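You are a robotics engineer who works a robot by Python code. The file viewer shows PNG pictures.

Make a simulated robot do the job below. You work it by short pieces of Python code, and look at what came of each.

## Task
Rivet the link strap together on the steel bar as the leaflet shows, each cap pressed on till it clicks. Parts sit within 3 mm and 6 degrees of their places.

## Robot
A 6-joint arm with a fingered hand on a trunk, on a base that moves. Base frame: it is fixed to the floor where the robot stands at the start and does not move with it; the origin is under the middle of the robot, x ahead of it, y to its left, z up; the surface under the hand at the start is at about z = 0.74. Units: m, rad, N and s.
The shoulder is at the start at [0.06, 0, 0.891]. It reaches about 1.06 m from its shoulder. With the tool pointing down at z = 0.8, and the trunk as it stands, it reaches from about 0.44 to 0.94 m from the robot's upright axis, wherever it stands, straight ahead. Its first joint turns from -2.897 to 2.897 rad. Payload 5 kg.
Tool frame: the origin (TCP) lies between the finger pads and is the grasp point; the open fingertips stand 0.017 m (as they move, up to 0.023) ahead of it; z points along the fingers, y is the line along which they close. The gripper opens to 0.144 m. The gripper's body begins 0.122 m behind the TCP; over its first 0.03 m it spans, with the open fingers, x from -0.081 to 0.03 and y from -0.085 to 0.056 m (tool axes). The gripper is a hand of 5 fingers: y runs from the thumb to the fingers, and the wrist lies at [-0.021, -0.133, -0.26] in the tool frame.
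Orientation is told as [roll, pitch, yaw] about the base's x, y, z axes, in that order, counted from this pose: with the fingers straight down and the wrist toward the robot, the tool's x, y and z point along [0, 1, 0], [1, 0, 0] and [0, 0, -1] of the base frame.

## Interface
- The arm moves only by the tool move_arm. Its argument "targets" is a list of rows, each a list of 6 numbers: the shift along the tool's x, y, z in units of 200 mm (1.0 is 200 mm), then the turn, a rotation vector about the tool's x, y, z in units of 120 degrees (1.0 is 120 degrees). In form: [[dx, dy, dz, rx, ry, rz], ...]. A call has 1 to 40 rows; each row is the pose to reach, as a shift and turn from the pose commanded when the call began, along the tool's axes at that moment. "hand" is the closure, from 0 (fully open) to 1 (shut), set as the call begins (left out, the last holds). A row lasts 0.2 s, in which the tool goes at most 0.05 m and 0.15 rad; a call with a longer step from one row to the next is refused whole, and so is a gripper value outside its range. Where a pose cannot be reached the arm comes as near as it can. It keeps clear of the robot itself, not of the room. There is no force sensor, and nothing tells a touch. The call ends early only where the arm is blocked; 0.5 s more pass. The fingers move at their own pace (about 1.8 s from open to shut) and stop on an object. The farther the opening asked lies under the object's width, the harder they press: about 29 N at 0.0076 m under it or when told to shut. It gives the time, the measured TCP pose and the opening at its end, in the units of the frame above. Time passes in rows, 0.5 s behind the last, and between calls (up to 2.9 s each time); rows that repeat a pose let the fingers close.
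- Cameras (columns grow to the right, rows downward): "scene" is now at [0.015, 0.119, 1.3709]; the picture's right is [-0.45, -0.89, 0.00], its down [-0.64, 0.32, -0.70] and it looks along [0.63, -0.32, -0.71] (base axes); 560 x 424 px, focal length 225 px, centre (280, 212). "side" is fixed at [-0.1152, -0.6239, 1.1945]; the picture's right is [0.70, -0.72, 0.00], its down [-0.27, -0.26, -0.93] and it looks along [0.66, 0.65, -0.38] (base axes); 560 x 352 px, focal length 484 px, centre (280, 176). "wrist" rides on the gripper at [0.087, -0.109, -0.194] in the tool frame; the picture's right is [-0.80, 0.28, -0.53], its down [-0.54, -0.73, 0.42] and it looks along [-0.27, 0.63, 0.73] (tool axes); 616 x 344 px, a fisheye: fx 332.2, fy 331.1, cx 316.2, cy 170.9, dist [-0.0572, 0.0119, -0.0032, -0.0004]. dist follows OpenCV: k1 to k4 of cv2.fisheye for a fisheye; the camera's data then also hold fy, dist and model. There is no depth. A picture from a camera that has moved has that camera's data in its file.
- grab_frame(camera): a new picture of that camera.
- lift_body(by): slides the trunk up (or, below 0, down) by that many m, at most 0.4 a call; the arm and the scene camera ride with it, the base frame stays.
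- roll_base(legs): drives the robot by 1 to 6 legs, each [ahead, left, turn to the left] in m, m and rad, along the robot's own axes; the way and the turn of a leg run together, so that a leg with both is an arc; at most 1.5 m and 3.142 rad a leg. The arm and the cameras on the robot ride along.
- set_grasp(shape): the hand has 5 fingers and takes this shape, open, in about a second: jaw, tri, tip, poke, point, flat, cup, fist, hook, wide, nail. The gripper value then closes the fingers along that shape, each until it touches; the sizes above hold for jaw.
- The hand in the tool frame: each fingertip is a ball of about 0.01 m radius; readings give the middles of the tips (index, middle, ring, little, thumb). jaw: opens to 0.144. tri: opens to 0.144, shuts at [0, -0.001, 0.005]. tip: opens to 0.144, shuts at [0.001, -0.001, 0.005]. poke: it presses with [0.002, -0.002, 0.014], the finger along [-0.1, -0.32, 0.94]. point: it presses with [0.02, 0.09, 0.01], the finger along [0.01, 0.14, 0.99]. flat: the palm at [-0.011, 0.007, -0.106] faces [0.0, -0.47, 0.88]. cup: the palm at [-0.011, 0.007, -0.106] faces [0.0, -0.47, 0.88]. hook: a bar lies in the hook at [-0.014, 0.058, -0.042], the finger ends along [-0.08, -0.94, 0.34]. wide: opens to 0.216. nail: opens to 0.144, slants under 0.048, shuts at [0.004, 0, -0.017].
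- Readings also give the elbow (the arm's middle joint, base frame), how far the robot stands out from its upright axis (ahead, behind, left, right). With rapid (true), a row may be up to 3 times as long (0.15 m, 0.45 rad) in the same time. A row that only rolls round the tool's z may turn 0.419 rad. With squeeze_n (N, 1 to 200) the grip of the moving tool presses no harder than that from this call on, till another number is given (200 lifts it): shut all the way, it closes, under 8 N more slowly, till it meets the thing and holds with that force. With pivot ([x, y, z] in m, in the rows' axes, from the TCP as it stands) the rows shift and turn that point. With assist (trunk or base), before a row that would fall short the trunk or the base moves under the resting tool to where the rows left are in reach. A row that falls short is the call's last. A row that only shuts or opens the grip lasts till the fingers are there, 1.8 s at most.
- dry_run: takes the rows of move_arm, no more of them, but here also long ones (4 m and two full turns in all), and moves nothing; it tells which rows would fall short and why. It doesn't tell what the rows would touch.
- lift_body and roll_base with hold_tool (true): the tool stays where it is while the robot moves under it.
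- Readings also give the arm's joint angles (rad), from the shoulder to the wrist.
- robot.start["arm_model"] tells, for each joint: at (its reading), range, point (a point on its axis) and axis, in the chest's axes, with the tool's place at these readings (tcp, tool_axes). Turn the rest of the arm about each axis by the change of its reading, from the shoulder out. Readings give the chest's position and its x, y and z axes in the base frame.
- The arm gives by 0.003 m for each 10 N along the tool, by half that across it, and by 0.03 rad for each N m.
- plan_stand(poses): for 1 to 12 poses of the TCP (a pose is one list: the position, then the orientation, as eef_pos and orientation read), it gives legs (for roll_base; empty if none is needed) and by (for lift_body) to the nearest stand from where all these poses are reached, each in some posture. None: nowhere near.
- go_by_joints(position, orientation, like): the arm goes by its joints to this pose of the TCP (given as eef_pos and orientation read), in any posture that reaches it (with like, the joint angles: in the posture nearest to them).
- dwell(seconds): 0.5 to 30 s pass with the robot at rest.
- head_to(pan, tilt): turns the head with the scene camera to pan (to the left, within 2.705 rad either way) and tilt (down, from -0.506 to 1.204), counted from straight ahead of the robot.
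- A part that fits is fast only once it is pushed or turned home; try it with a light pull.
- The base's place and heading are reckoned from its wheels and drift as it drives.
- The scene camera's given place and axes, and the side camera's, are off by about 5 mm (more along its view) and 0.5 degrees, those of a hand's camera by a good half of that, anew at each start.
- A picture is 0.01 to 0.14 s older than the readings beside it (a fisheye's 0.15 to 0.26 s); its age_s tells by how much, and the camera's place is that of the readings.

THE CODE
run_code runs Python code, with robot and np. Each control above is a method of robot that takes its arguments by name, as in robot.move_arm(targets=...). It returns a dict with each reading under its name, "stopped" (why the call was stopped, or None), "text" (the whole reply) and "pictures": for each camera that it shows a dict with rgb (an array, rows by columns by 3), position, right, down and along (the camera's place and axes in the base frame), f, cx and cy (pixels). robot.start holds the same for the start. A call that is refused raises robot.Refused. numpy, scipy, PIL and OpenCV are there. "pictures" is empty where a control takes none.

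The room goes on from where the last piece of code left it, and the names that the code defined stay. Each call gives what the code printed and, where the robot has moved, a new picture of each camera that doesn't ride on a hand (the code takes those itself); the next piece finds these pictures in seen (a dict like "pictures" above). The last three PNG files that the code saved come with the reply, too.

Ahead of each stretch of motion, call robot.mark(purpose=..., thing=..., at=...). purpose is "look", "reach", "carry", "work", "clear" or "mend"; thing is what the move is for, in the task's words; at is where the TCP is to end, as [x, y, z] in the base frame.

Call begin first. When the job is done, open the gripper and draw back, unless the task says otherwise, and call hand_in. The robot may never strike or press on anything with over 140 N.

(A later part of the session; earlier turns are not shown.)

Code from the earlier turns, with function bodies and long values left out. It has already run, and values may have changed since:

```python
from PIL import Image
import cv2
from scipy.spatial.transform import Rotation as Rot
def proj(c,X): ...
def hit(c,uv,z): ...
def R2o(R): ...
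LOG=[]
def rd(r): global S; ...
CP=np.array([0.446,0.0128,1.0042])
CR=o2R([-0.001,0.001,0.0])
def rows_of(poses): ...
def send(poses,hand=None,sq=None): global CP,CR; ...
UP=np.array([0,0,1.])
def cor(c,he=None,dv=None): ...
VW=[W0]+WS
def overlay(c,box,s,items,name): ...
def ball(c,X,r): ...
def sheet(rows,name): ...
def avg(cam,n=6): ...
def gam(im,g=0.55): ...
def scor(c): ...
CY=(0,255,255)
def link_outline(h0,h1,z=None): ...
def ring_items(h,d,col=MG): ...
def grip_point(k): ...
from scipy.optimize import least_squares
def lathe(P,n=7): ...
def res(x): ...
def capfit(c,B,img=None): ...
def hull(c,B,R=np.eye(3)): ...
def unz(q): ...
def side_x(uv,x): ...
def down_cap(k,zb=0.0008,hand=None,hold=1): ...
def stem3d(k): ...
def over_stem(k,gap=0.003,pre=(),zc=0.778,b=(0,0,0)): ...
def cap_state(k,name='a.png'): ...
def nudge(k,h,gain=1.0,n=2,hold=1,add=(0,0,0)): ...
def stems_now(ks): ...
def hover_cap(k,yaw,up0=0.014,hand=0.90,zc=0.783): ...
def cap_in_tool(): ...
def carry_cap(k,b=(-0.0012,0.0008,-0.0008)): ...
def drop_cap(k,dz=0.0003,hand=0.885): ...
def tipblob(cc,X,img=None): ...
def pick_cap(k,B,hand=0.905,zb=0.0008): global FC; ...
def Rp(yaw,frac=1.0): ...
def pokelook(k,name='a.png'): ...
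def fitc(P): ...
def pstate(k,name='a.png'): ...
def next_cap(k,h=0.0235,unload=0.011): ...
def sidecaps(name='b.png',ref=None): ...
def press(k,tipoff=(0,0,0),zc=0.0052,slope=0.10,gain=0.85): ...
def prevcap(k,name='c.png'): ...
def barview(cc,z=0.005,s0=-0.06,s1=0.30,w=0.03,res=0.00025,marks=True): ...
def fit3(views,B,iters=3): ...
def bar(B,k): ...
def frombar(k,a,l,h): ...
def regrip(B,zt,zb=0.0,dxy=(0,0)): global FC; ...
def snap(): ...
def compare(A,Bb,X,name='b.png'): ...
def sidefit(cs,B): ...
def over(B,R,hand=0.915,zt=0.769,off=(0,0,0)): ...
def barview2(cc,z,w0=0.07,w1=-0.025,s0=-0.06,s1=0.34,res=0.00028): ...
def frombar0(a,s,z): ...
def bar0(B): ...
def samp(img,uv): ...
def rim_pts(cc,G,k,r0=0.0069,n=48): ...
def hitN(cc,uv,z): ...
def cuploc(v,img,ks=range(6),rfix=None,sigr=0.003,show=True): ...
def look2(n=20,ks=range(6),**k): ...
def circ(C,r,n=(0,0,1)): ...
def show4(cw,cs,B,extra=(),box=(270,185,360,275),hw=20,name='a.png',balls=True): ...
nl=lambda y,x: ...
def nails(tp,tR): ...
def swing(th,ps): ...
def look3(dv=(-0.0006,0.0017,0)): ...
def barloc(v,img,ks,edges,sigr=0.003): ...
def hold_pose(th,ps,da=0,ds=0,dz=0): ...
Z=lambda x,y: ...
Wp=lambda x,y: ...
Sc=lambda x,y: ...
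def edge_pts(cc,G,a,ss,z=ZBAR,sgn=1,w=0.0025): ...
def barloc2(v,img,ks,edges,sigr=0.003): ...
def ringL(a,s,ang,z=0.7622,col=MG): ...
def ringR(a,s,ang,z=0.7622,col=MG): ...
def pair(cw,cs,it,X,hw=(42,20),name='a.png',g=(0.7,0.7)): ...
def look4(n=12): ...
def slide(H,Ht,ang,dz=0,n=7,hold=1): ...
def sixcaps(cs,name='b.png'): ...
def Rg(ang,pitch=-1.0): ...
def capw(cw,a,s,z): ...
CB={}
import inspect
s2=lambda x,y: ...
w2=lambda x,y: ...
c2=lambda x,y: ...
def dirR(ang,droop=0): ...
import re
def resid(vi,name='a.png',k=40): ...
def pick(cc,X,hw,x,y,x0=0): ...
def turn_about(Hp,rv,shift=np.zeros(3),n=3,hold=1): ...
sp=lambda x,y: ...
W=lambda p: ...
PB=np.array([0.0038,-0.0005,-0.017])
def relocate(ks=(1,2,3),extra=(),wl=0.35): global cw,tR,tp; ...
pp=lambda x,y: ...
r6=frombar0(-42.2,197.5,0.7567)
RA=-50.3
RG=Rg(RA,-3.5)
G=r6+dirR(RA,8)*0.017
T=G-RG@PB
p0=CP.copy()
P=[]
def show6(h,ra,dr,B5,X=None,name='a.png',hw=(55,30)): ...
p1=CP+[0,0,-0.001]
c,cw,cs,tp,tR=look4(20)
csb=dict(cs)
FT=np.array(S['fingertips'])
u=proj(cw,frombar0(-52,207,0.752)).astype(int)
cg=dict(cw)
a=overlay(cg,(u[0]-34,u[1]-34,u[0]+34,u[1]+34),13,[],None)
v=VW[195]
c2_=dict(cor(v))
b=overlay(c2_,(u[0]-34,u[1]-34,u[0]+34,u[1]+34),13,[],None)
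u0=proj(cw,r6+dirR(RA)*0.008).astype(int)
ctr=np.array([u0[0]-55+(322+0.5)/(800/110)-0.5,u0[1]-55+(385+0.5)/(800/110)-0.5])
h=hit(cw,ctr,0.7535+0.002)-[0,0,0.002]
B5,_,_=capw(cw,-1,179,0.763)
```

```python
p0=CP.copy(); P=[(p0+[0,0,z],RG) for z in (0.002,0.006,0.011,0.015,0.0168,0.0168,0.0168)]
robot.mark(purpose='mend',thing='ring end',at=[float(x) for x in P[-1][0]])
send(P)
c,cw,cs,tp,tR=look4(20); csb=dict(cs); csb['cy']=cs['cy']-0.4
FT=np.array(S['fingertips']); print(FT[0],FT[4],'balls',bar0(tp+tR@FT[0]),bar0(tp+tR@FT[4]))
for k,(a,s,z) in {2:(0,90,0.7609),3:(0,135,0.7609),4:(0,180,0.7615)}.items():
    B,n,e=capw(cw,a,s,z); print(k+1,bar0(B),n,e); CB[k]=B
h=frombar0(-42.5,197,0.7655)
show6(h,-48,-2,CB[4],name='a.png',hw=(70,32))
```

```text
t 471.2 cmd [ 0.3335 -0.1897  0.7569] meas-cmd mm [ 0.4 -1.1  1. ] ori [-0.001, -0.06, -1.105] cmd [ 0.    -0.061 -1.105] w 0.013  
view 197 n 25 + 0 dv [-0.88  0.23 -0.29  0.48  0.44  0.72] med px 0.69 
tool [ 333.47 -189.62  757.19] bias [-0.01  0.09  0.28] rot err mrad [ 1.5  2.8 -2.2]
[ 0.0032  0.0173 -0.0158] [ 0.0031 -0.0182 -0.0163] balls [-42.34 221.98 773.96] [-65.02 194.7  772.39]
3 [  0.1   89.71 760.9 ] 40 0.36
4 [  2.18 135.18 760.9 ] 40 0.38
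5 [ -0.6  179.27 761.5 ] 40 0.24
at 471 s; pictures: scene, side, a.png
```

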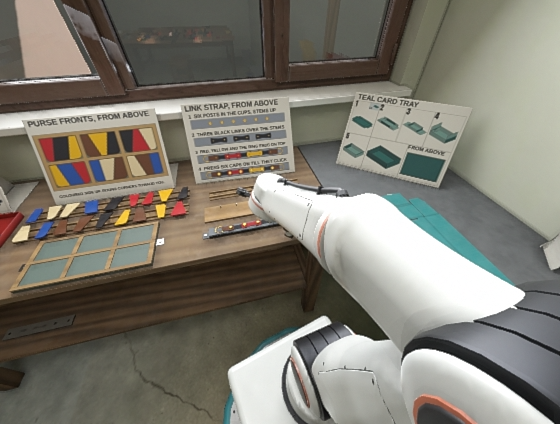

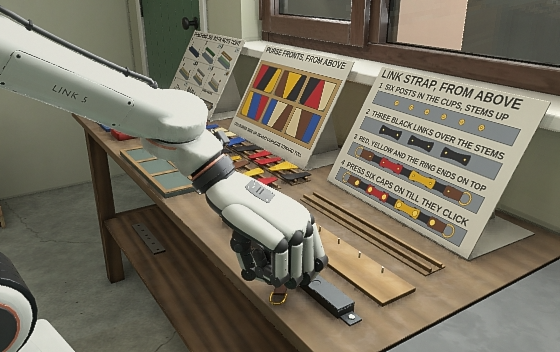

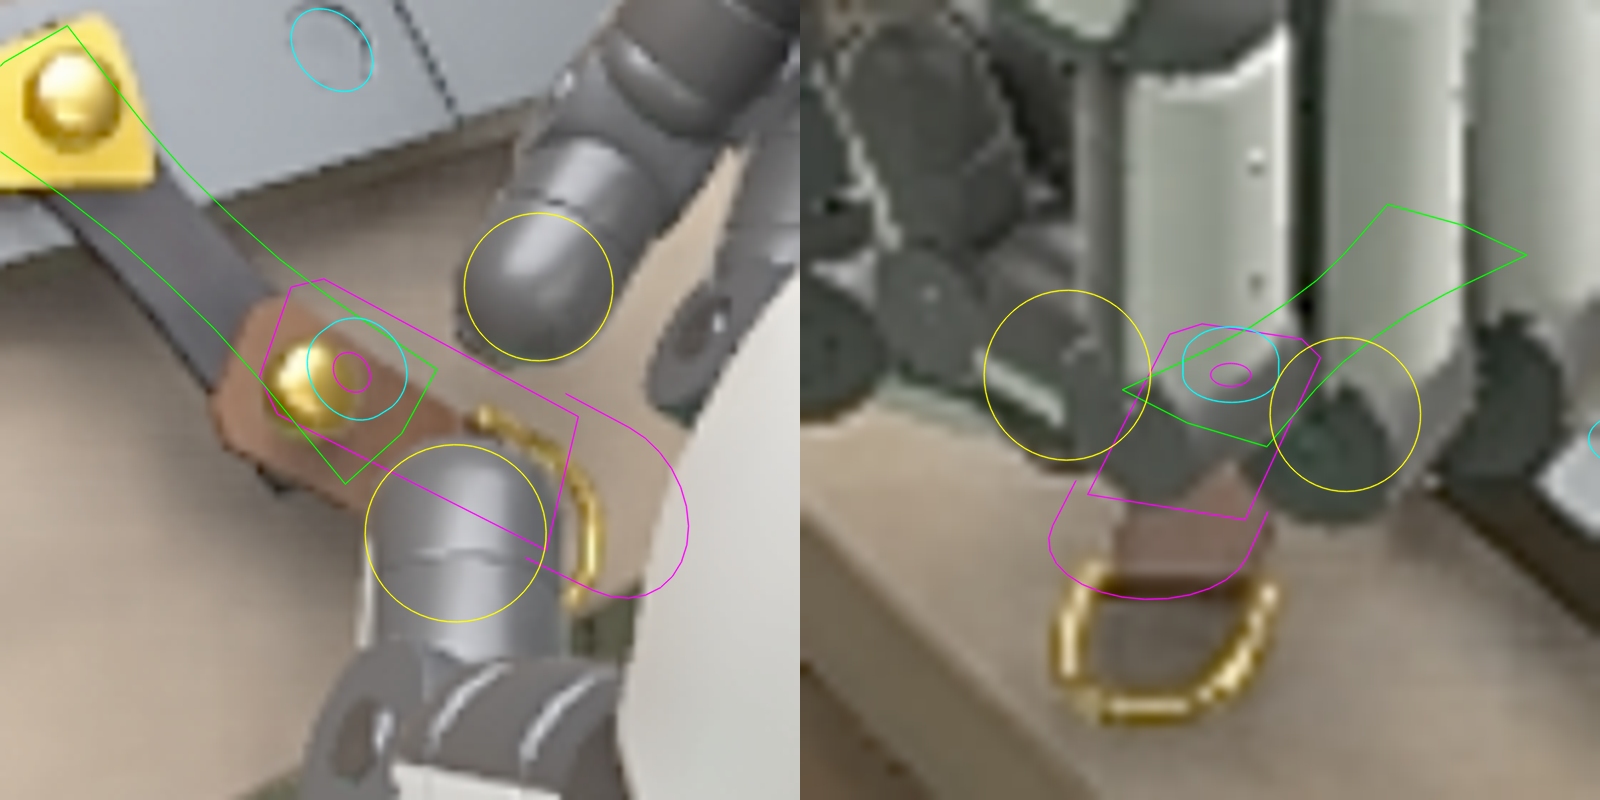

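```python
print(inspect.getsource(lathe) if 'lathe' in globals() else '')
cw['rgb']=avg('wrist',30)['rgb']; cs=scor(avg('side',40)); csb=dict(cs); csb['cy']=cs['cy']-0.4
def yellowness(im):
    f=im.astype(np.float32); return (f[...,0]+f[...,1])/2-f[...,2]
def ringpts(cc,X,hw,thr):
    u=proj(cc,X).astype(int); k=6
    im=cv2.resize(cc['rgb'][u[1]-hw:u[1]+hw,u[0]-hw:u[0]+hw],None,fx=k,fy=k,interpolation=cv2.INTER_CUBIC).astype(np.float32)
    y=im[...,1]-im[...,2]; m=y>thr; yy,xx=np.nonzero(m); return np.c_[(xx+0.5)/k-0.5+u[0]-hw,(yy+0.5)/k-0.5+u[1]-hw],(y-thr)[m],np.clip(y*2.5,0,255).astype(np.uint8)
Xr=frombar0(-70,222,0.747)
pw,ww,iw=ringpts(cw,Xr,24,42); ps,ws,is_=ringpts(csb,Xr,14,36)
sheet([[cv2.resize(np.dstack([iw]*3),(500,500)),cv2.resize(np.dstack([is_]*3),(500,500))]],'b.png'); print(len(pw),len(ps))
t=np.linspace(-np.pi/2,np.pi/2,40); RING=np.array([(x,-0.012) for x in np.linspace(0.027,0.038,12)]+[(0.038+0.012*np.cos(a),0.012*np.sin(a)) for a in t]+[(x,0.012) for x in np.linspace(0.038,0.027,12)])
from scipy.spatial import cKDTree
def ring3d(h,ra,dr,ro,dz=-0.0008):
    d=dirR(ra,dr); n=np.cross(UP,d); n/=np.linalg.norm(n); up=np.cross(d,n); n2=n*np.cos(np.radians(ro))+up*np.sin(np.radians(ro)); up2=np.cross(d,n2)
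    P=h+RING[:,:1]*d+RING[:,1:]*n2+up2*dz
    return np.array([np.interp(np.linspace(0,len(P)-1,400),np.arange(len(P)),P[:,k]) for k in range(3)]).T,up2
u0=proj(cw,frombar0(-42.5,197,0.7655)+dirR(-48)*0.008).astype(int); ctr=np.array([u0[0]-70+(312+0.5)/(800/140)-0.5,u0[1]-70+(386+0.5)/(800/140)-0.5])
def res(x):
    h=frombar0(x[0],x[1],x[2]*1e-3); P,up=ring3d(h,x[3],x[4],x[5]); r=[]
    for cc,p,w in ((cw,pw,ww),(csb,ps,ws)):
        d,_=cKDTree(proj(cc,P)).query(p[::3]); r.append(d*np.sqrt(w[::3]/w[::3].sum())*6)
    r.append((proj(cw,h+up*0.002)-ctr)*2); r.append([x[5]/8]); return np.concatenate(r)
g=least_squares(res,[-43,197,753.5,-47,11,0],diff_step=None,x_scale=1.0); print(np.round(g.x,1),g.cost)
x=g.x; h=frombar0(x[0],x[1],x[2]*1e-3); print('r5-r6',np.linalg.norm(h-frombar0(-1.5,179,0.764)),'ring tip z',ring3d(h,*x[3:])[0][200])
show6(h,x[3],x[4],frombar0(-1.2,178.3,0.7635),name='a.png',hw=(60,28),X=frombar0(-52,207,0.752))
```

```text
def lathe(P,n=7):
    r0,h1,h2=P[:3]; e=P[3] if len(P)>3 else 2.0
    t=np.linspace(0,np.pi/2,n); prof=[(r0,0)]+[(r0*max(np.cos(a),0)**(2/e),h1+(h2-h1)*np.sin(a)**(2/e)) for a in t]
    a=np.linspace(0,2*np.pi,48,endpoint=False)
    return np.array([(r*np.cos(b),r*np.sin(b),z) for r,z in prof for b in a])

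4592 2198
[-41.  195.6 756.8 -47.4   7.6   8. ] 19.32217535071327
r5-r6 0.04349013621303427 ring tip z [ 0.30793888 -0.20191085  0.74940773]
at 471 s; pictures: b.png, a.png
```

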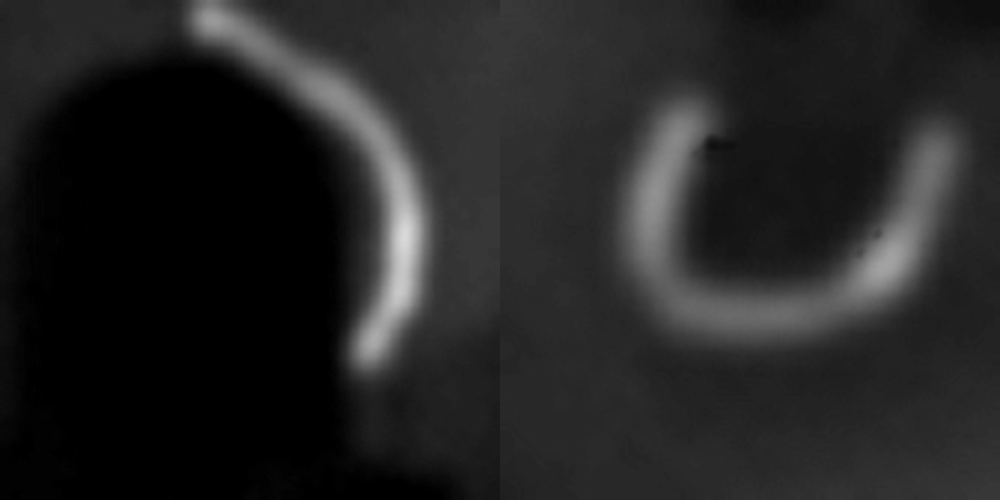

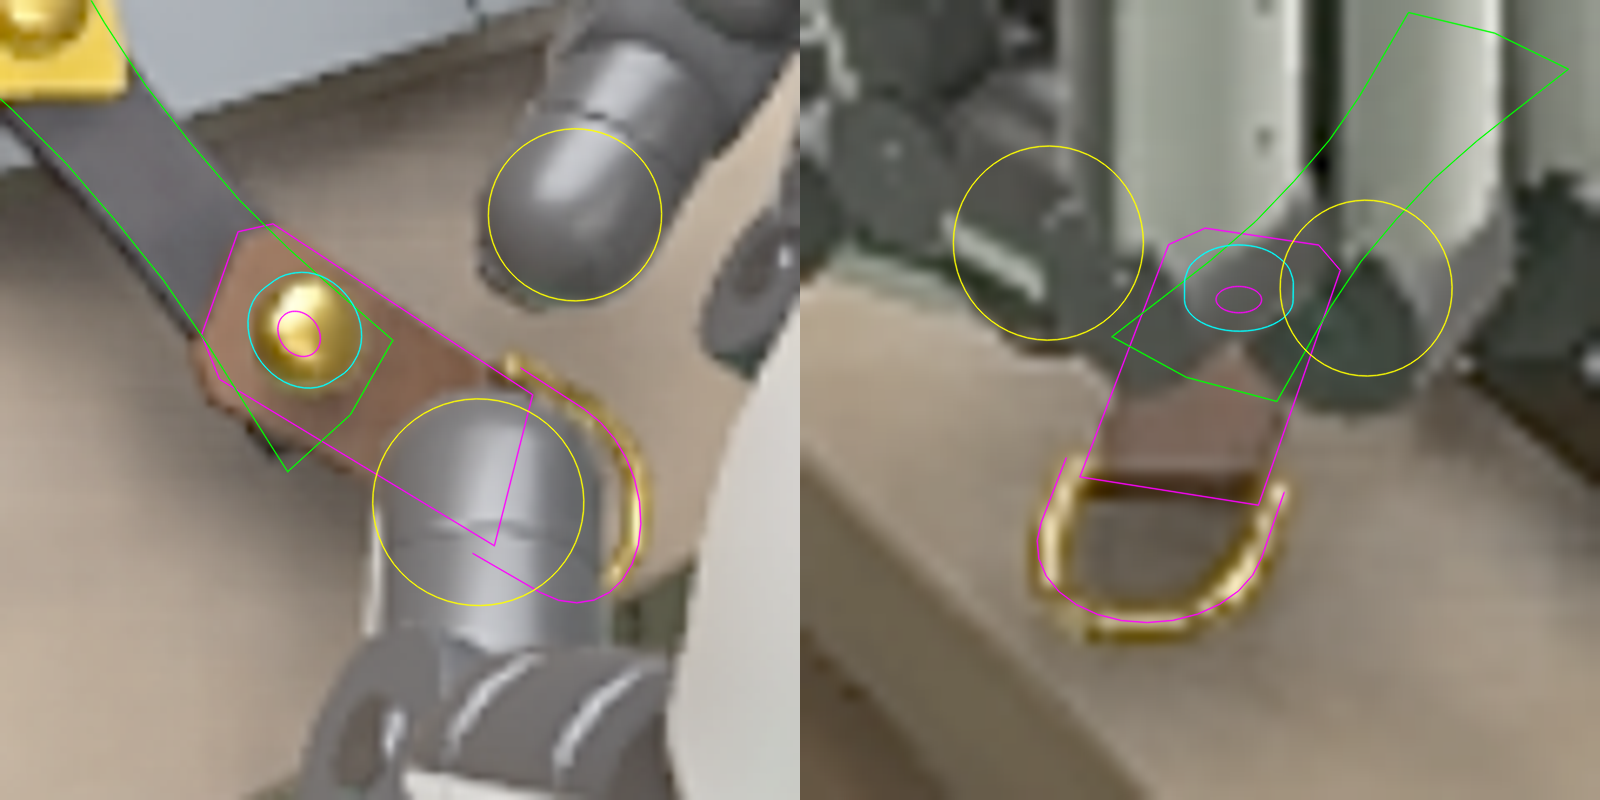

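```python
def frameR(ra,dr,ro):
    d=dirR(ra,dr); n=np.cross(UP,d); n/=np.linalg.norm(n); up=np.cross(d,n); n2=n*np.cos(np.radians(ro))+up*np.sin(np.radians(ro)); return np.c_[d,n2,np.cross(d,n2)]
RREL=frameR(0,0,0).T@Rg(0,-3.5); PN=np.array([0.0038,-0.0005,-0.0076])
h6=frombar0(-41.4,196.3,0.7565); F=frameR(-47.6,8,7.5); RG=F@RREL
Gn=h6+F@np.array([0.017,0,-0.0038]); T=Gn-RG@PN; print('nail mid',bar0(Gn),'T',T)
p1=T-np.array([-0.0006,-0.0006,-0.0006])
R0=CR.copy(); n0=CP+R0@PN; n1=p1+RG@PN; rv=Rot.from_matrix(R0.T@RG).as_rotvec(); P=[]
for u,fz in ((0.3,0.03),(0.7,0.15),(1,0.4),(1,0.7),(1,0.92),(1,1),(1,1),(1,1)):
    R=R0@Rot.from_rotvec(rv*u).as_matrix(); P.append((n0+(n1-n0)*[u,u,fz]-R@PN,R))
d=robot.dry_run(targets=rows_of(P)); print(d['text'][:260])
robot.mark(purpose='mend',thing='ring end',at=[float(x) for x in p1])
send(P,hand=0.80,sq=6)
c,cw,cs,tp,tR=look4(20); csb=dict(cs); csb['cy']=cs['cy']-0.4
FT=np.array(S['fingertips']); print(FT[0],FT[4],'balls',bar0(tp+tR@FT[0]),bar0(tp+tR@FT[4]),'nail mid',bar0(tp+tR@PN))
show6(h6,-47.6,8,frombar0(-1.2,178.3,0.7635),name='a.png',hw=(60,28),X=frombar0(-52,207,0.752))
```

```text
nail mid [-53.11 207.66 750.4 ] T [ 0.3349694  -0.18946005  0.74258109]
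would fall short: row 3, 4, 5, 6, 7, 8 (row 3: joint 3 at its end (1 is at the shoulder); short by 0.006 m and 0.105 rad; no clear posture reaches the last pose from here; it does with the base -0.071 m ahead and 0.071 to the left; it does with the tool turned
t 472.0 cmd [ 0.3356 -0.1889  0.7432] meas-cmd mm [-0.3 -1.2 12.3] ori [0.067, -0.125, -1.096] cmd [ 0.142 -0.19  -1.085] w 0.025  
view 198 n 23 + 0 dv [-0.66 -0.95 -0.71 -0.09  0.76 -0.39] med px 0.85 
tool [ 335.66 -190.02  754.97] bias [ 0.09 -1.16 11.79] rot err mrad [ 23.3  95.9 -21.4]
[ 0.0033  0.0239 -0.0157] [ 0.0031 -0.0258 -0.0168] balls [-37.26 226.45 773.71] [-69.45 188.92 768.59] nail mid [-51.47 208.08 762.68]
at 472 s; pictures: scene, side, a.png
```

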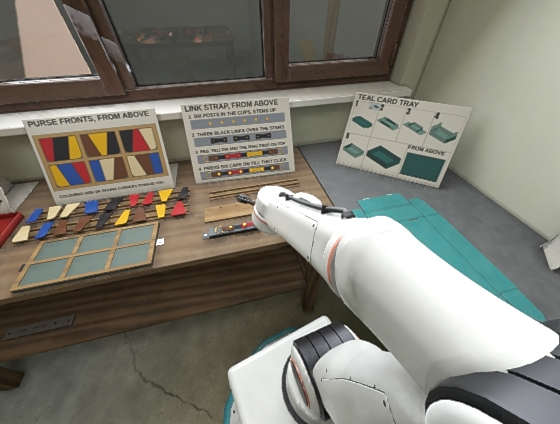

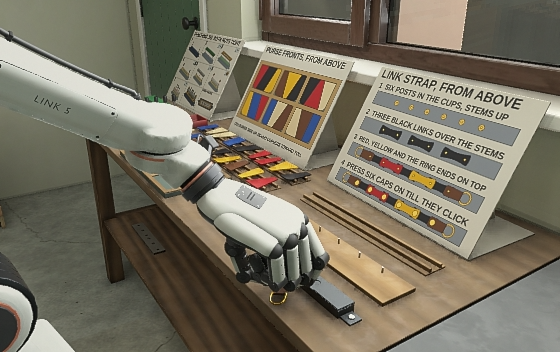

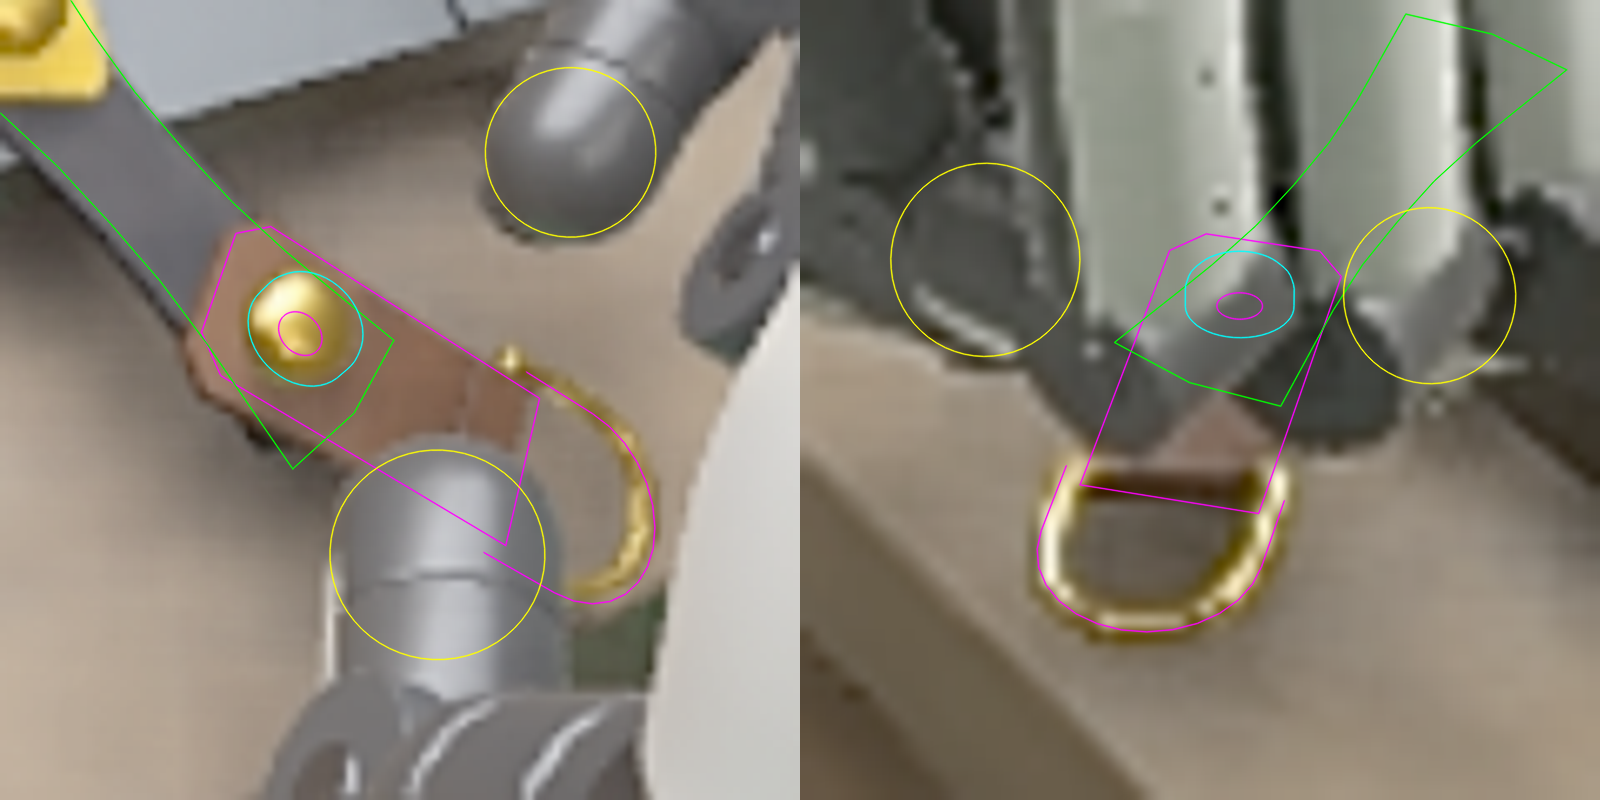

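```python
print(S['text'][:1500])
d=robot.dry_run(targets=[[0,0,0,0,0,0]]); print(d['text'])
print('actual tips',[np.round(tp+tR@f,4) for f in FT])
```

```text
t: 472.0
eef_pos: [0.3353, -0.1901, 0.7555]
orientation: [0.067, -0.125, -1.096]
width: 0.025
shape: nail
fingertips: [[0.0033, 0.0239, -0.0157], [-0.0123, -0.0054, -0.067], [-0.0349, -0.0104, -0.0783], [-0.0511, -0.0122, -0.0881], [0.0031, -0.0258, -0.0168]]
joint angles: [0.082, -0.433, 0.0, 2.56, -1.197, 0.874, 1.449]
elbow: [-0.1432, -0.0309, 1.178]
out of reach, approached as far as the arm can: row 3 (row 3: joint 3 at its end (1 is at the shoulder); short by 0.005 m and 0.105 rad)
joints allow a turn about the tool's z of: [3.142, 0.0]
trunk travel left (down, up): [-0.25, 0.34]
robot x, y, heading: [-0.0898, -0.041, -0.001]
stands out: [0.47, 0.319, 0.319, 0.319]
chest position: [-0.0892, -0.0389, 0.8416]
chest axes: [[1.0, -0.0009, 0.0], [0.0009, 1.0, -0.0002], [0.0, 0.0002, 1.0]]
head pan, tilt: [-0.466, 0.794]
every row is in reach
fingertips at the last pose, as now bent (base frame): [[0.349, -0.208, 0.775], [0.316, -0.185, 0.821], [0.292, -0.19, 0.83], [0.276, -0.195, 0.838], [0.326, -0.163, 0.77]]
actual tips [array([ 0.3476, -0.2083,  0.7737]), array([ 0.3145, -0.1856,  0.8198]), array([ 0.291 , -0.1908,  0.8289]), array([ 0.2747, -0.1959,  0.8373]), array([ 0.3247, -0.1645,  0.7686])]
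at 472 s; pictures: scene, side
```

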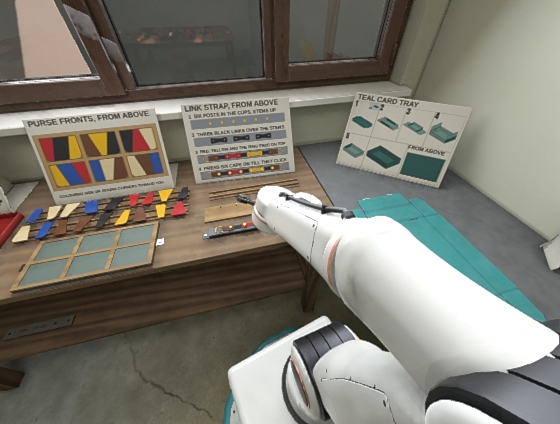

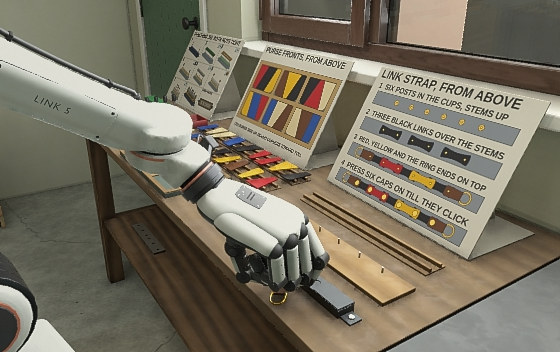

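```python
import ast
def drytips(row):
    t=robot.dry_run(targets=[list(map(float,row))])['text']; m=re.search(r'base frame\): (\[\[.*?\]\])',t); return np.array(ast.literal_eval(m.group(1))) if m else None
rng=np.random.default_rng(0); A=[];Y=[]
FT=np.array(S['fingertips'])
for i in range(30):
    sh=rng.uniform(-0.04,0.04,3)+[0,0.05,-0.06]; f=drytips(np.r_[sh/0.2,0,0,0])
    if f is None: continue
    A.append(FT+sh); Y.append(f)
A=np.concatenate(A);Y=np.concatenate(Y); print(len(A))
Rk,rs=Rot.align_vectors(Y-Y.mean(0),A-A.mean(0)); Rk=Rk.as_matrix(); pk=Y.mean(0)-Rk@A.mean(0); print(pk,R2o(Rk),'rms',np.std(Y-(A@Rk.T+pk)),'bias',np.round((tp-pk)*1000,2))
CP=pk; CR=Rk; LOG[-1]['CP']=CP.copy(); LOG[-1]['CR']=CR.copy()
for dr,ro in ((0,7.5),(0,6),(0,5),(2,4),(0,4),(-2,6),(-2,7.5),(3,3)):
    R=frameR(-47.6,dr,ro)@RREL; T=Gn-R@PN
    print(dr,ro,robot.dry_run(targets=rows_of([(T+[0,0,0.006],R),(T,R)]))['text'][:120].replace('\n',' '))
```

```text
150
[ 0.33710341 -0.1892486   0.75601234] [ 0.07185864 -0.124448   -1.0967411 ] rms 0.0004050312597802142 bias [-1.44 -0.77 -1.04]
0 7.5 would fall short: row 1, 2 (row 1: joint 3 at its end (1 is at the shoulder); short by 0.006 m and 0.052 rad; the last p
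0 6 would fall short: row 2 (row 2: joint 3 at its end (1 is at the shoulder); short by 0.007 m and 0.0 rad; the last pose i
0 5 every row is in reach fingertips at the last pose, as now bent (base frame): [[0.347, -0.207, 0.762], [0.316, -0.182, 0.
2 4 would fall short: row 2 (row 2: joint 3 at its end (1 is at the shoulder); short by 0.007 m and 0.0 rad; the last pose i
0 4 every row is in reach fingertips at the last pose, as now bent (base frame): [[0.347, -0.207, 0.762], [0.316, -0.183, 0.
-2 6 every row is in reach fingertips at the last pose, as now bent (base frame): [[0.348, -0.207, 0.763], [0.317, -0.18, 0.8
-2 7.5 every row is in reach fingertips at the last pose, as now bent (base frame): [[0.348, -0.207, 0.763], [0.317, -0.179, 0.
3 3 would fall short: row 2 (row 2: joint 3 at its end (1 is at the shoulder); short by 0.007 m and 0.0 rad; the last pose i
at 472 s; pictures: scene, side
```

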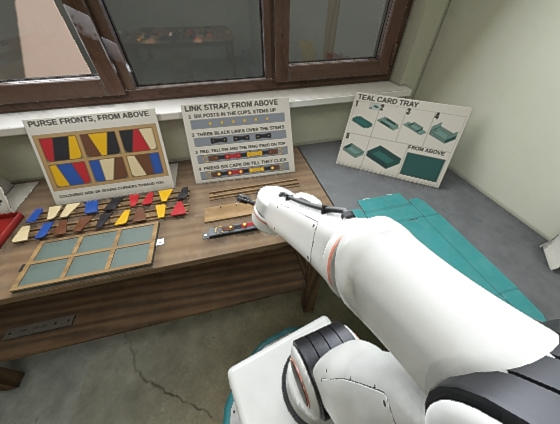

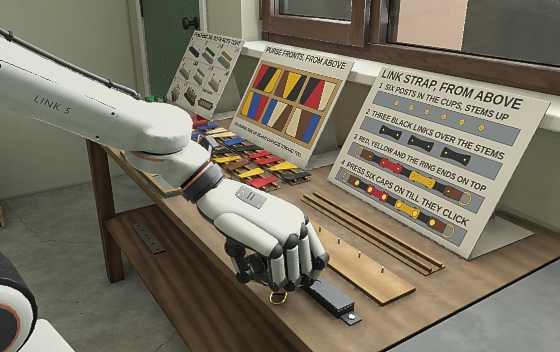

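```python
def fitring(x0,Xr=None,usecap=True):
    global pw,ww,ps,ws,ctr
    h0=frombar0(x0[0],x0[1],x0[2]*1e-3); Xr=h0+dirR(x0[3],x0[4])*0.038 if Xr is None else Xr
    pw,ww,iw=ringpts(cw,Xr,26,42); ps,ws,is_=ringpts(csb,Xr,14,36)
    P,up=ring3d(h0,*x0[3:]); 
    m=cKDTree(proj(cw,P)).query(pw)[0]<7; pw,ww=pw[m],ww[m]; m=cKDTree(proj(csb,P)).query(ps)[0]<4; ps,ws=ps[m],ws[m]
    pc,wc,_=ringpts(cw,h0+[0,0,.002],16,38); m=np.linalg.norm(pc-proj(cw,h0+[0,0,.002]),axis=1)<14; ctr=pc[m].mean(0)
    g=least_squares(res,x0); return g.x,g.cost
x,cost=fitring([-41.4,196.3,756.5,-47.6,8,7.5]); print(np.round(x,1),cost)
h6=(h6+frombar0(x[0],x[1],x[2]*1e-3))/2; F=frameR((x[3]-47.6)/2,(x[4]+8)/2,7.5)
Gn=h6+F@np.array([0.017,0,-0.004]); RG=frameR(-47.3,0,3)@RREL; T=Gn-RG@PN; print('nail mid',bar0(Gn))
p1=T-np.array([-0.0009,-0.0006,-0.0007])
R0=CR.copy(); n0=CP+R0@PN; n1=p1+RG@PN; rv=Rot.from_matrix(R0.T@RG).as_rotvec(); P=[]
for u,fz in ((0.6,0.15),(1,0.45),(1,0.75),(1,0.93),(1,1),(1,1),(1,1)):
    R=R0@Rot.from_rotvec(rv*u).as_matrix(); P.append((n0+(n1-n0)*[u,u,fz]-R@PN,R))
d=robot.dry_run(targets=rows_of(P)); print(d['text'][:60])
if d['text'].startswith('every'):
    robot.mark(purpose='mend',thing='ring end',at=[float(x) for x in p1])
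    send(P); print(S['text'].split('joint angles')[1][:60])
    c,cw,cs,tp,tR=look4(20); csb=dict(cs); csb['cy']=cs['cy']-0.4
    FT=np.array(S['fingertips']); print(FT[0],FT[4],'balls',bar0(tp+tR@FT[0]),bar0(tp+tR@FT[4]),'nail mid',bar0(tp+tR@PN))
    show6(h6,-47.3,8,frombar0(-1.2,178.3,0.7635),name='a.png',hw=(60,28),X=frombar0(-52,207,0.752))
```

```text
[-40.6 194.3 757.3 -46.2   8.2   8.2] 19.831293110845667
nail mid [-52.52 206.79 750.59]
every row is in reach
fingertips at the last pose, as now be
t 473.4 cmd [ 0.3354 -0.1882  0.7438] meas-cmd mm [-0.7 -0.2  1. ] ori [0.004, -0.112, -1.055] cmd [ 0.    -0.113 -1.053] w 0.0251  
: [0.065, -0.384, 0.0, 2.546, -1.211, 0.894, 1.415]
elbow: [
view 199 n 18 + 0 dv [ 0.11 -1.07  0.25 -0.56 -0.14  0.09] med px 1.51 
tool [ 333.69 -188.79  744.21] bias [-1.75 -0.62  0.41] rot err mrad [-0.1 -1.8 -2.7]
[ 0.0033  0.0239 -0.0157] [ 0.0031 -0.0258 -0.0168] balls [-37.96 224.54 762.54] [-71.58 188.2  757.96] nail mid [-53.35 207.01 751.71]
at 473 s; pictures: scene, side, a.png
```

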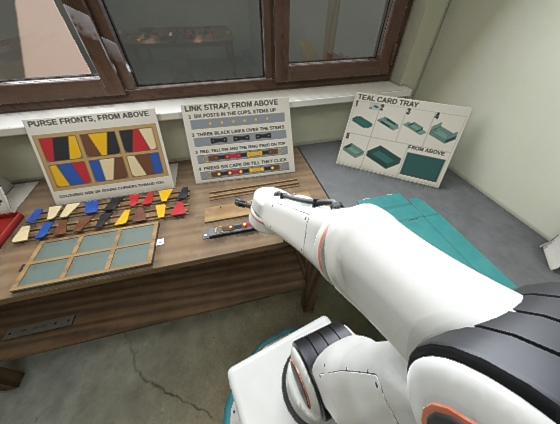

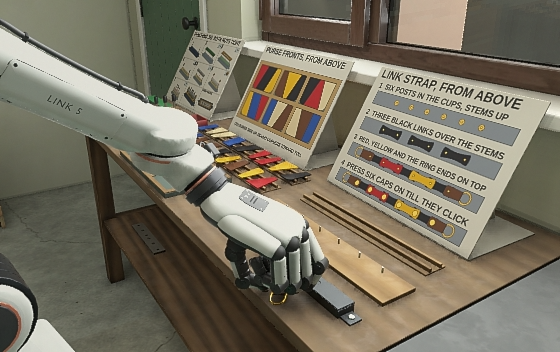

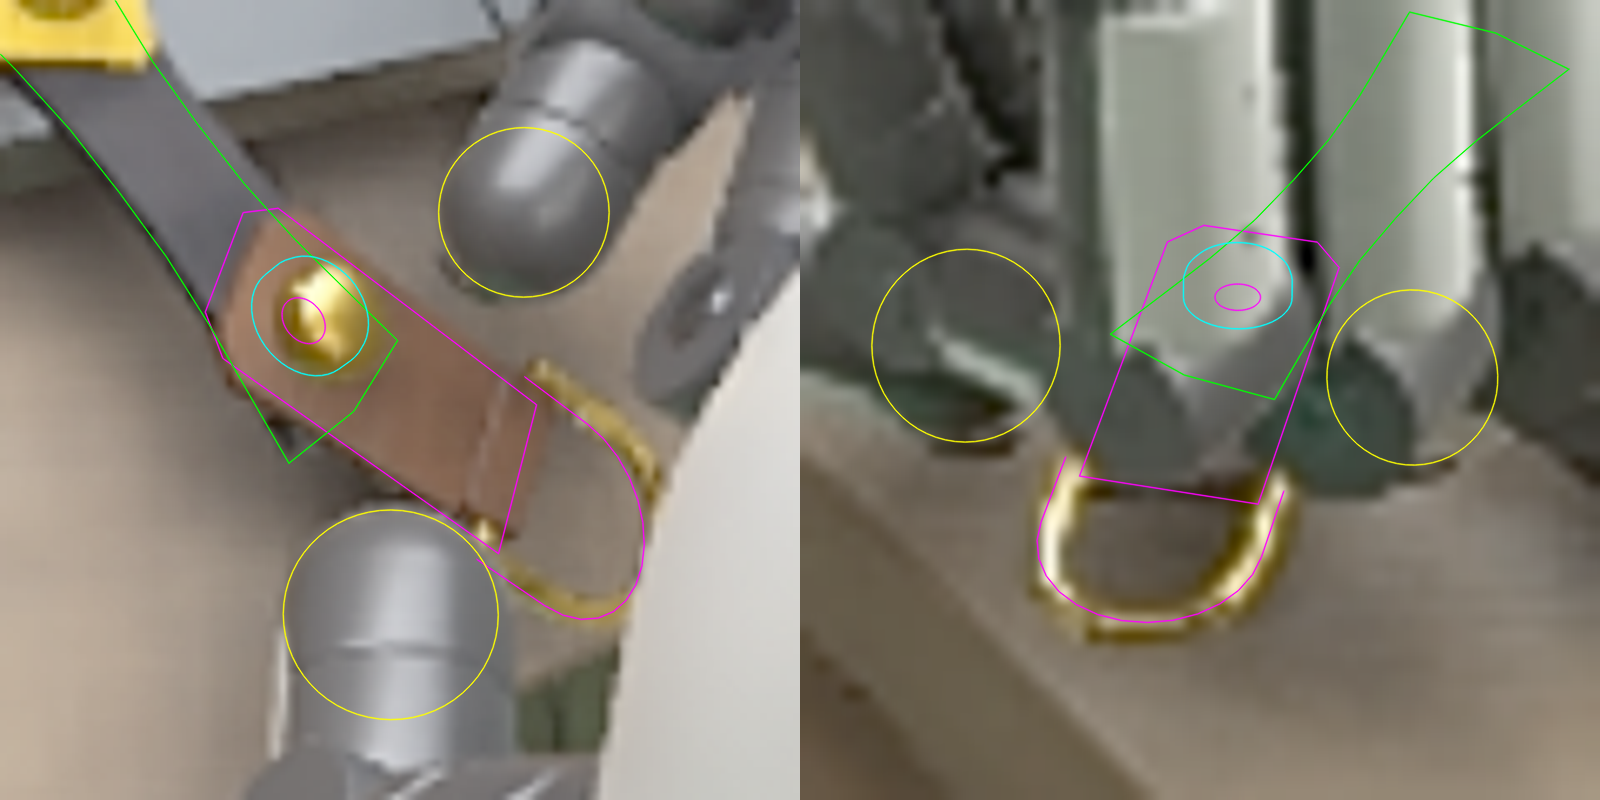

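```python
p1=CP+[0.0005,-0.0003,-0.0026]
send([(CP+(p1-CP)*0.7,RG),(p1,RG)])
send([(p1,RG)],hand=1.0,sq=6)
c,cw,cs,tp,tR=look4(20); csb=dict(cs); csb['cy']=cs['cy']-0.4
FT=np.array(S['fingertips']); print(FT[0],FT[4],'balls',bar0(tp+tR@FT[0]),bar0(tp+tR@FT[4]),'nail mid',bar0(tp+tR@PN))
show6(h6,-47.3,8,frombar0(-1.2,178.3,0.7635),name='a.png',hw=(60,28),X=frombar0(-52,207,0.752))
cg=dict(cw); cg['rgb']=gam(cw['rgb'],0.55); u=proj(cw,frombar0(-52,207,0.752)).astype(int); overlay(cg,(u[0]-34,u[1]-34,u[0]+34,u[1]+34),13,[],'b.png')
```

```text
t 474.1 cmd [ 0.3359 -0.1885  0.7412] meas-cmd mm [0.2 1.5 1. ] ori [0.004, -0.112, -1.055] cmd [ 0.    -0.113 -1.053] w 0.0251  
t 475.2 cmd [ 0.3359 -0.1885  0.7412] meas-cmd mm [0.2 1.5 1.3] ori [0.006, -0.113, -1.055] cmd [ 0.    -0.113 -1.053] w 0.0101  
view 200 n 18 + 0 dv [ 0.2  -1.31 -0.96 -0.31  0.44 -0.04] med px 0.78 
tool [ 336.15 -188.45  742.21] bias [0.21 0.01 1.01] rot err mrad [ 0.4 -2.  -0.6]
[ 0.0043  0.014  -0.016 ] [ 0.0033 -0.0186 -0.0181] balls [-41.57 215.69 759.71] [-64.41 192.38 758.08] nail mid [-51.04 206.13 749.71]
at 477 s; pictures: scene, side, a.png, b.png
```

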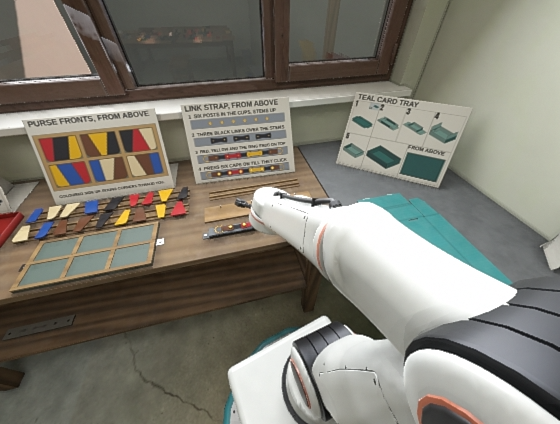

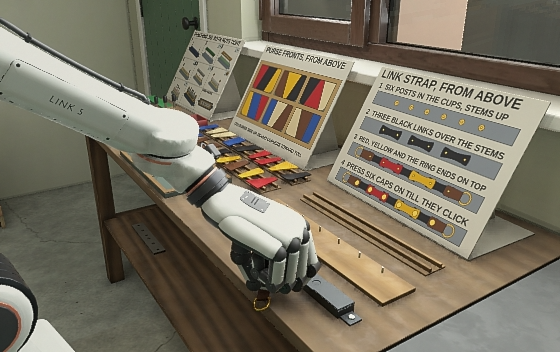

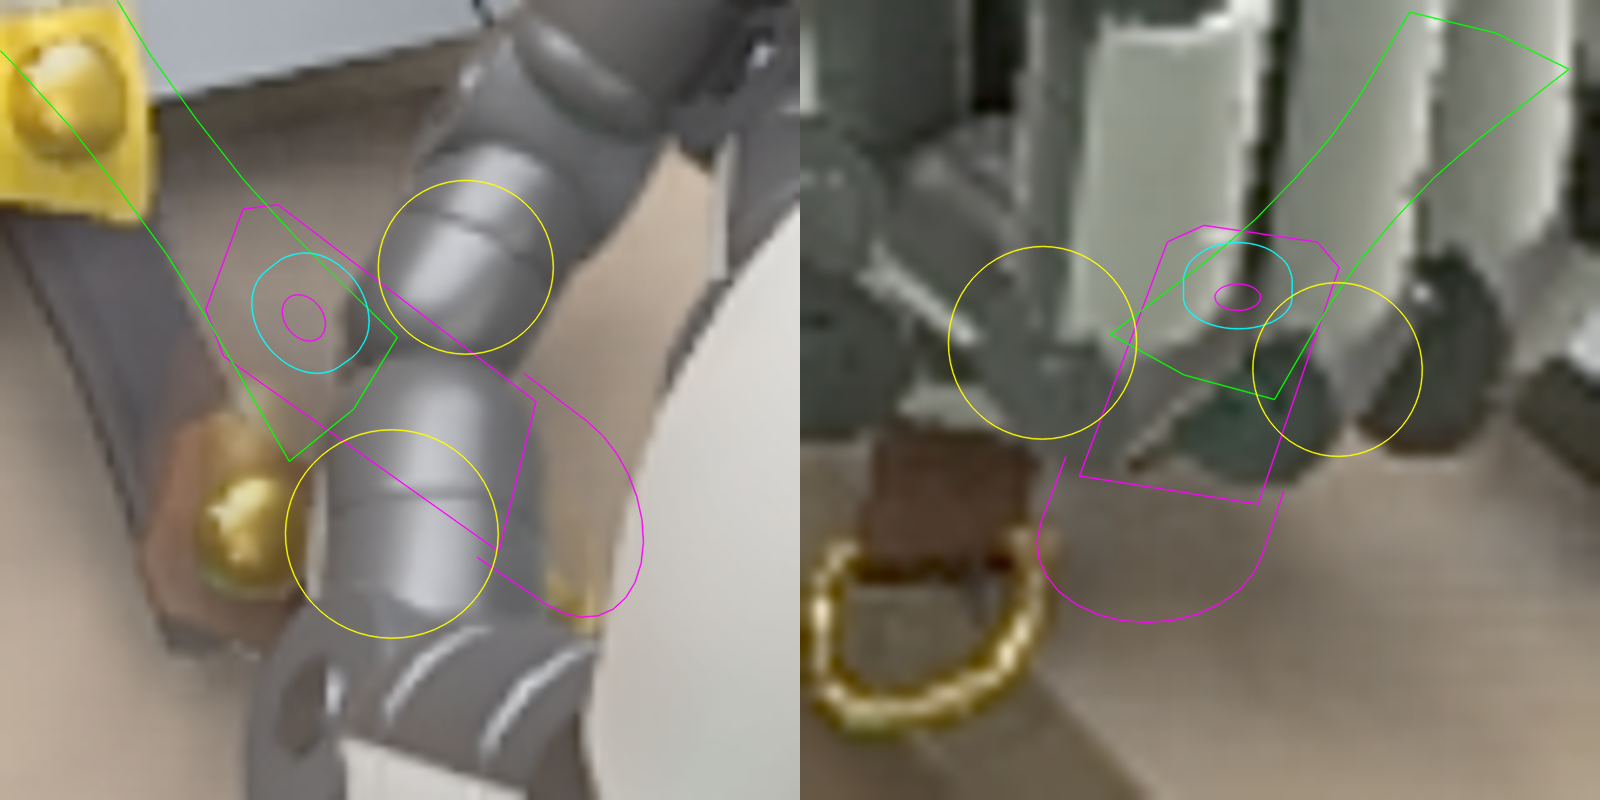

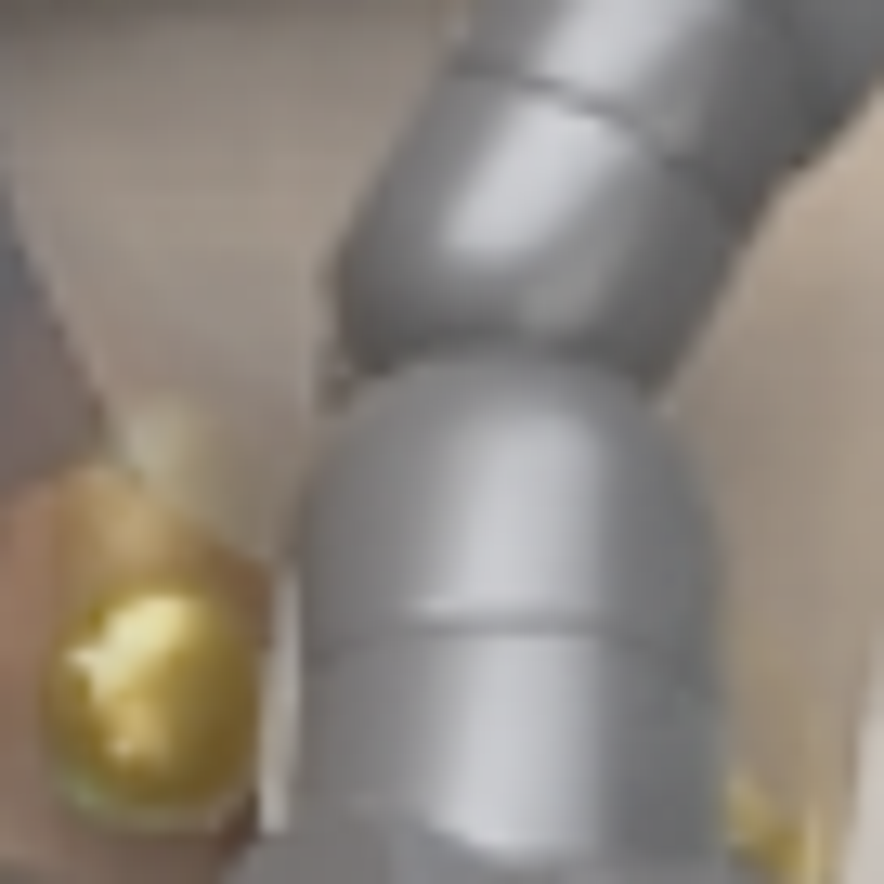

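```python
rd(robot.dwell(seconds=0.5)); print(S['width'],S['fingertips'][0],S['fingertips'][4])
c,cw,cs,tp,tR=look4(20); csb=dict(cs); csb['cy']=cs['cy']-0.4
Image.fromarray(gam(cw['rgb'],0.65)).resize((1540,860),Image.BICUBIC).save('a.png')
Image.fromarray(gam(cs['rgb'],0.6)[200:340,190:380]).resize((1520,1120),Image.BICUBIC).save('b.png')
```

```text
0.0001 [0.0066, 0.0049, -0.016] [0.0031, -0.0087, -0.0192]
view 201 n 20 + 0 dv [ 0.47  0.03 -0.3   0.13  0.01  0.18] med px 0.51 
tool [ 336.17 -187.7   741.32] bias [0.23 0.76 0.13] rot err mrad [ 2.  -1.1 -1.9]
at 478 s; pictures: scene, side, a.png, b.png
```

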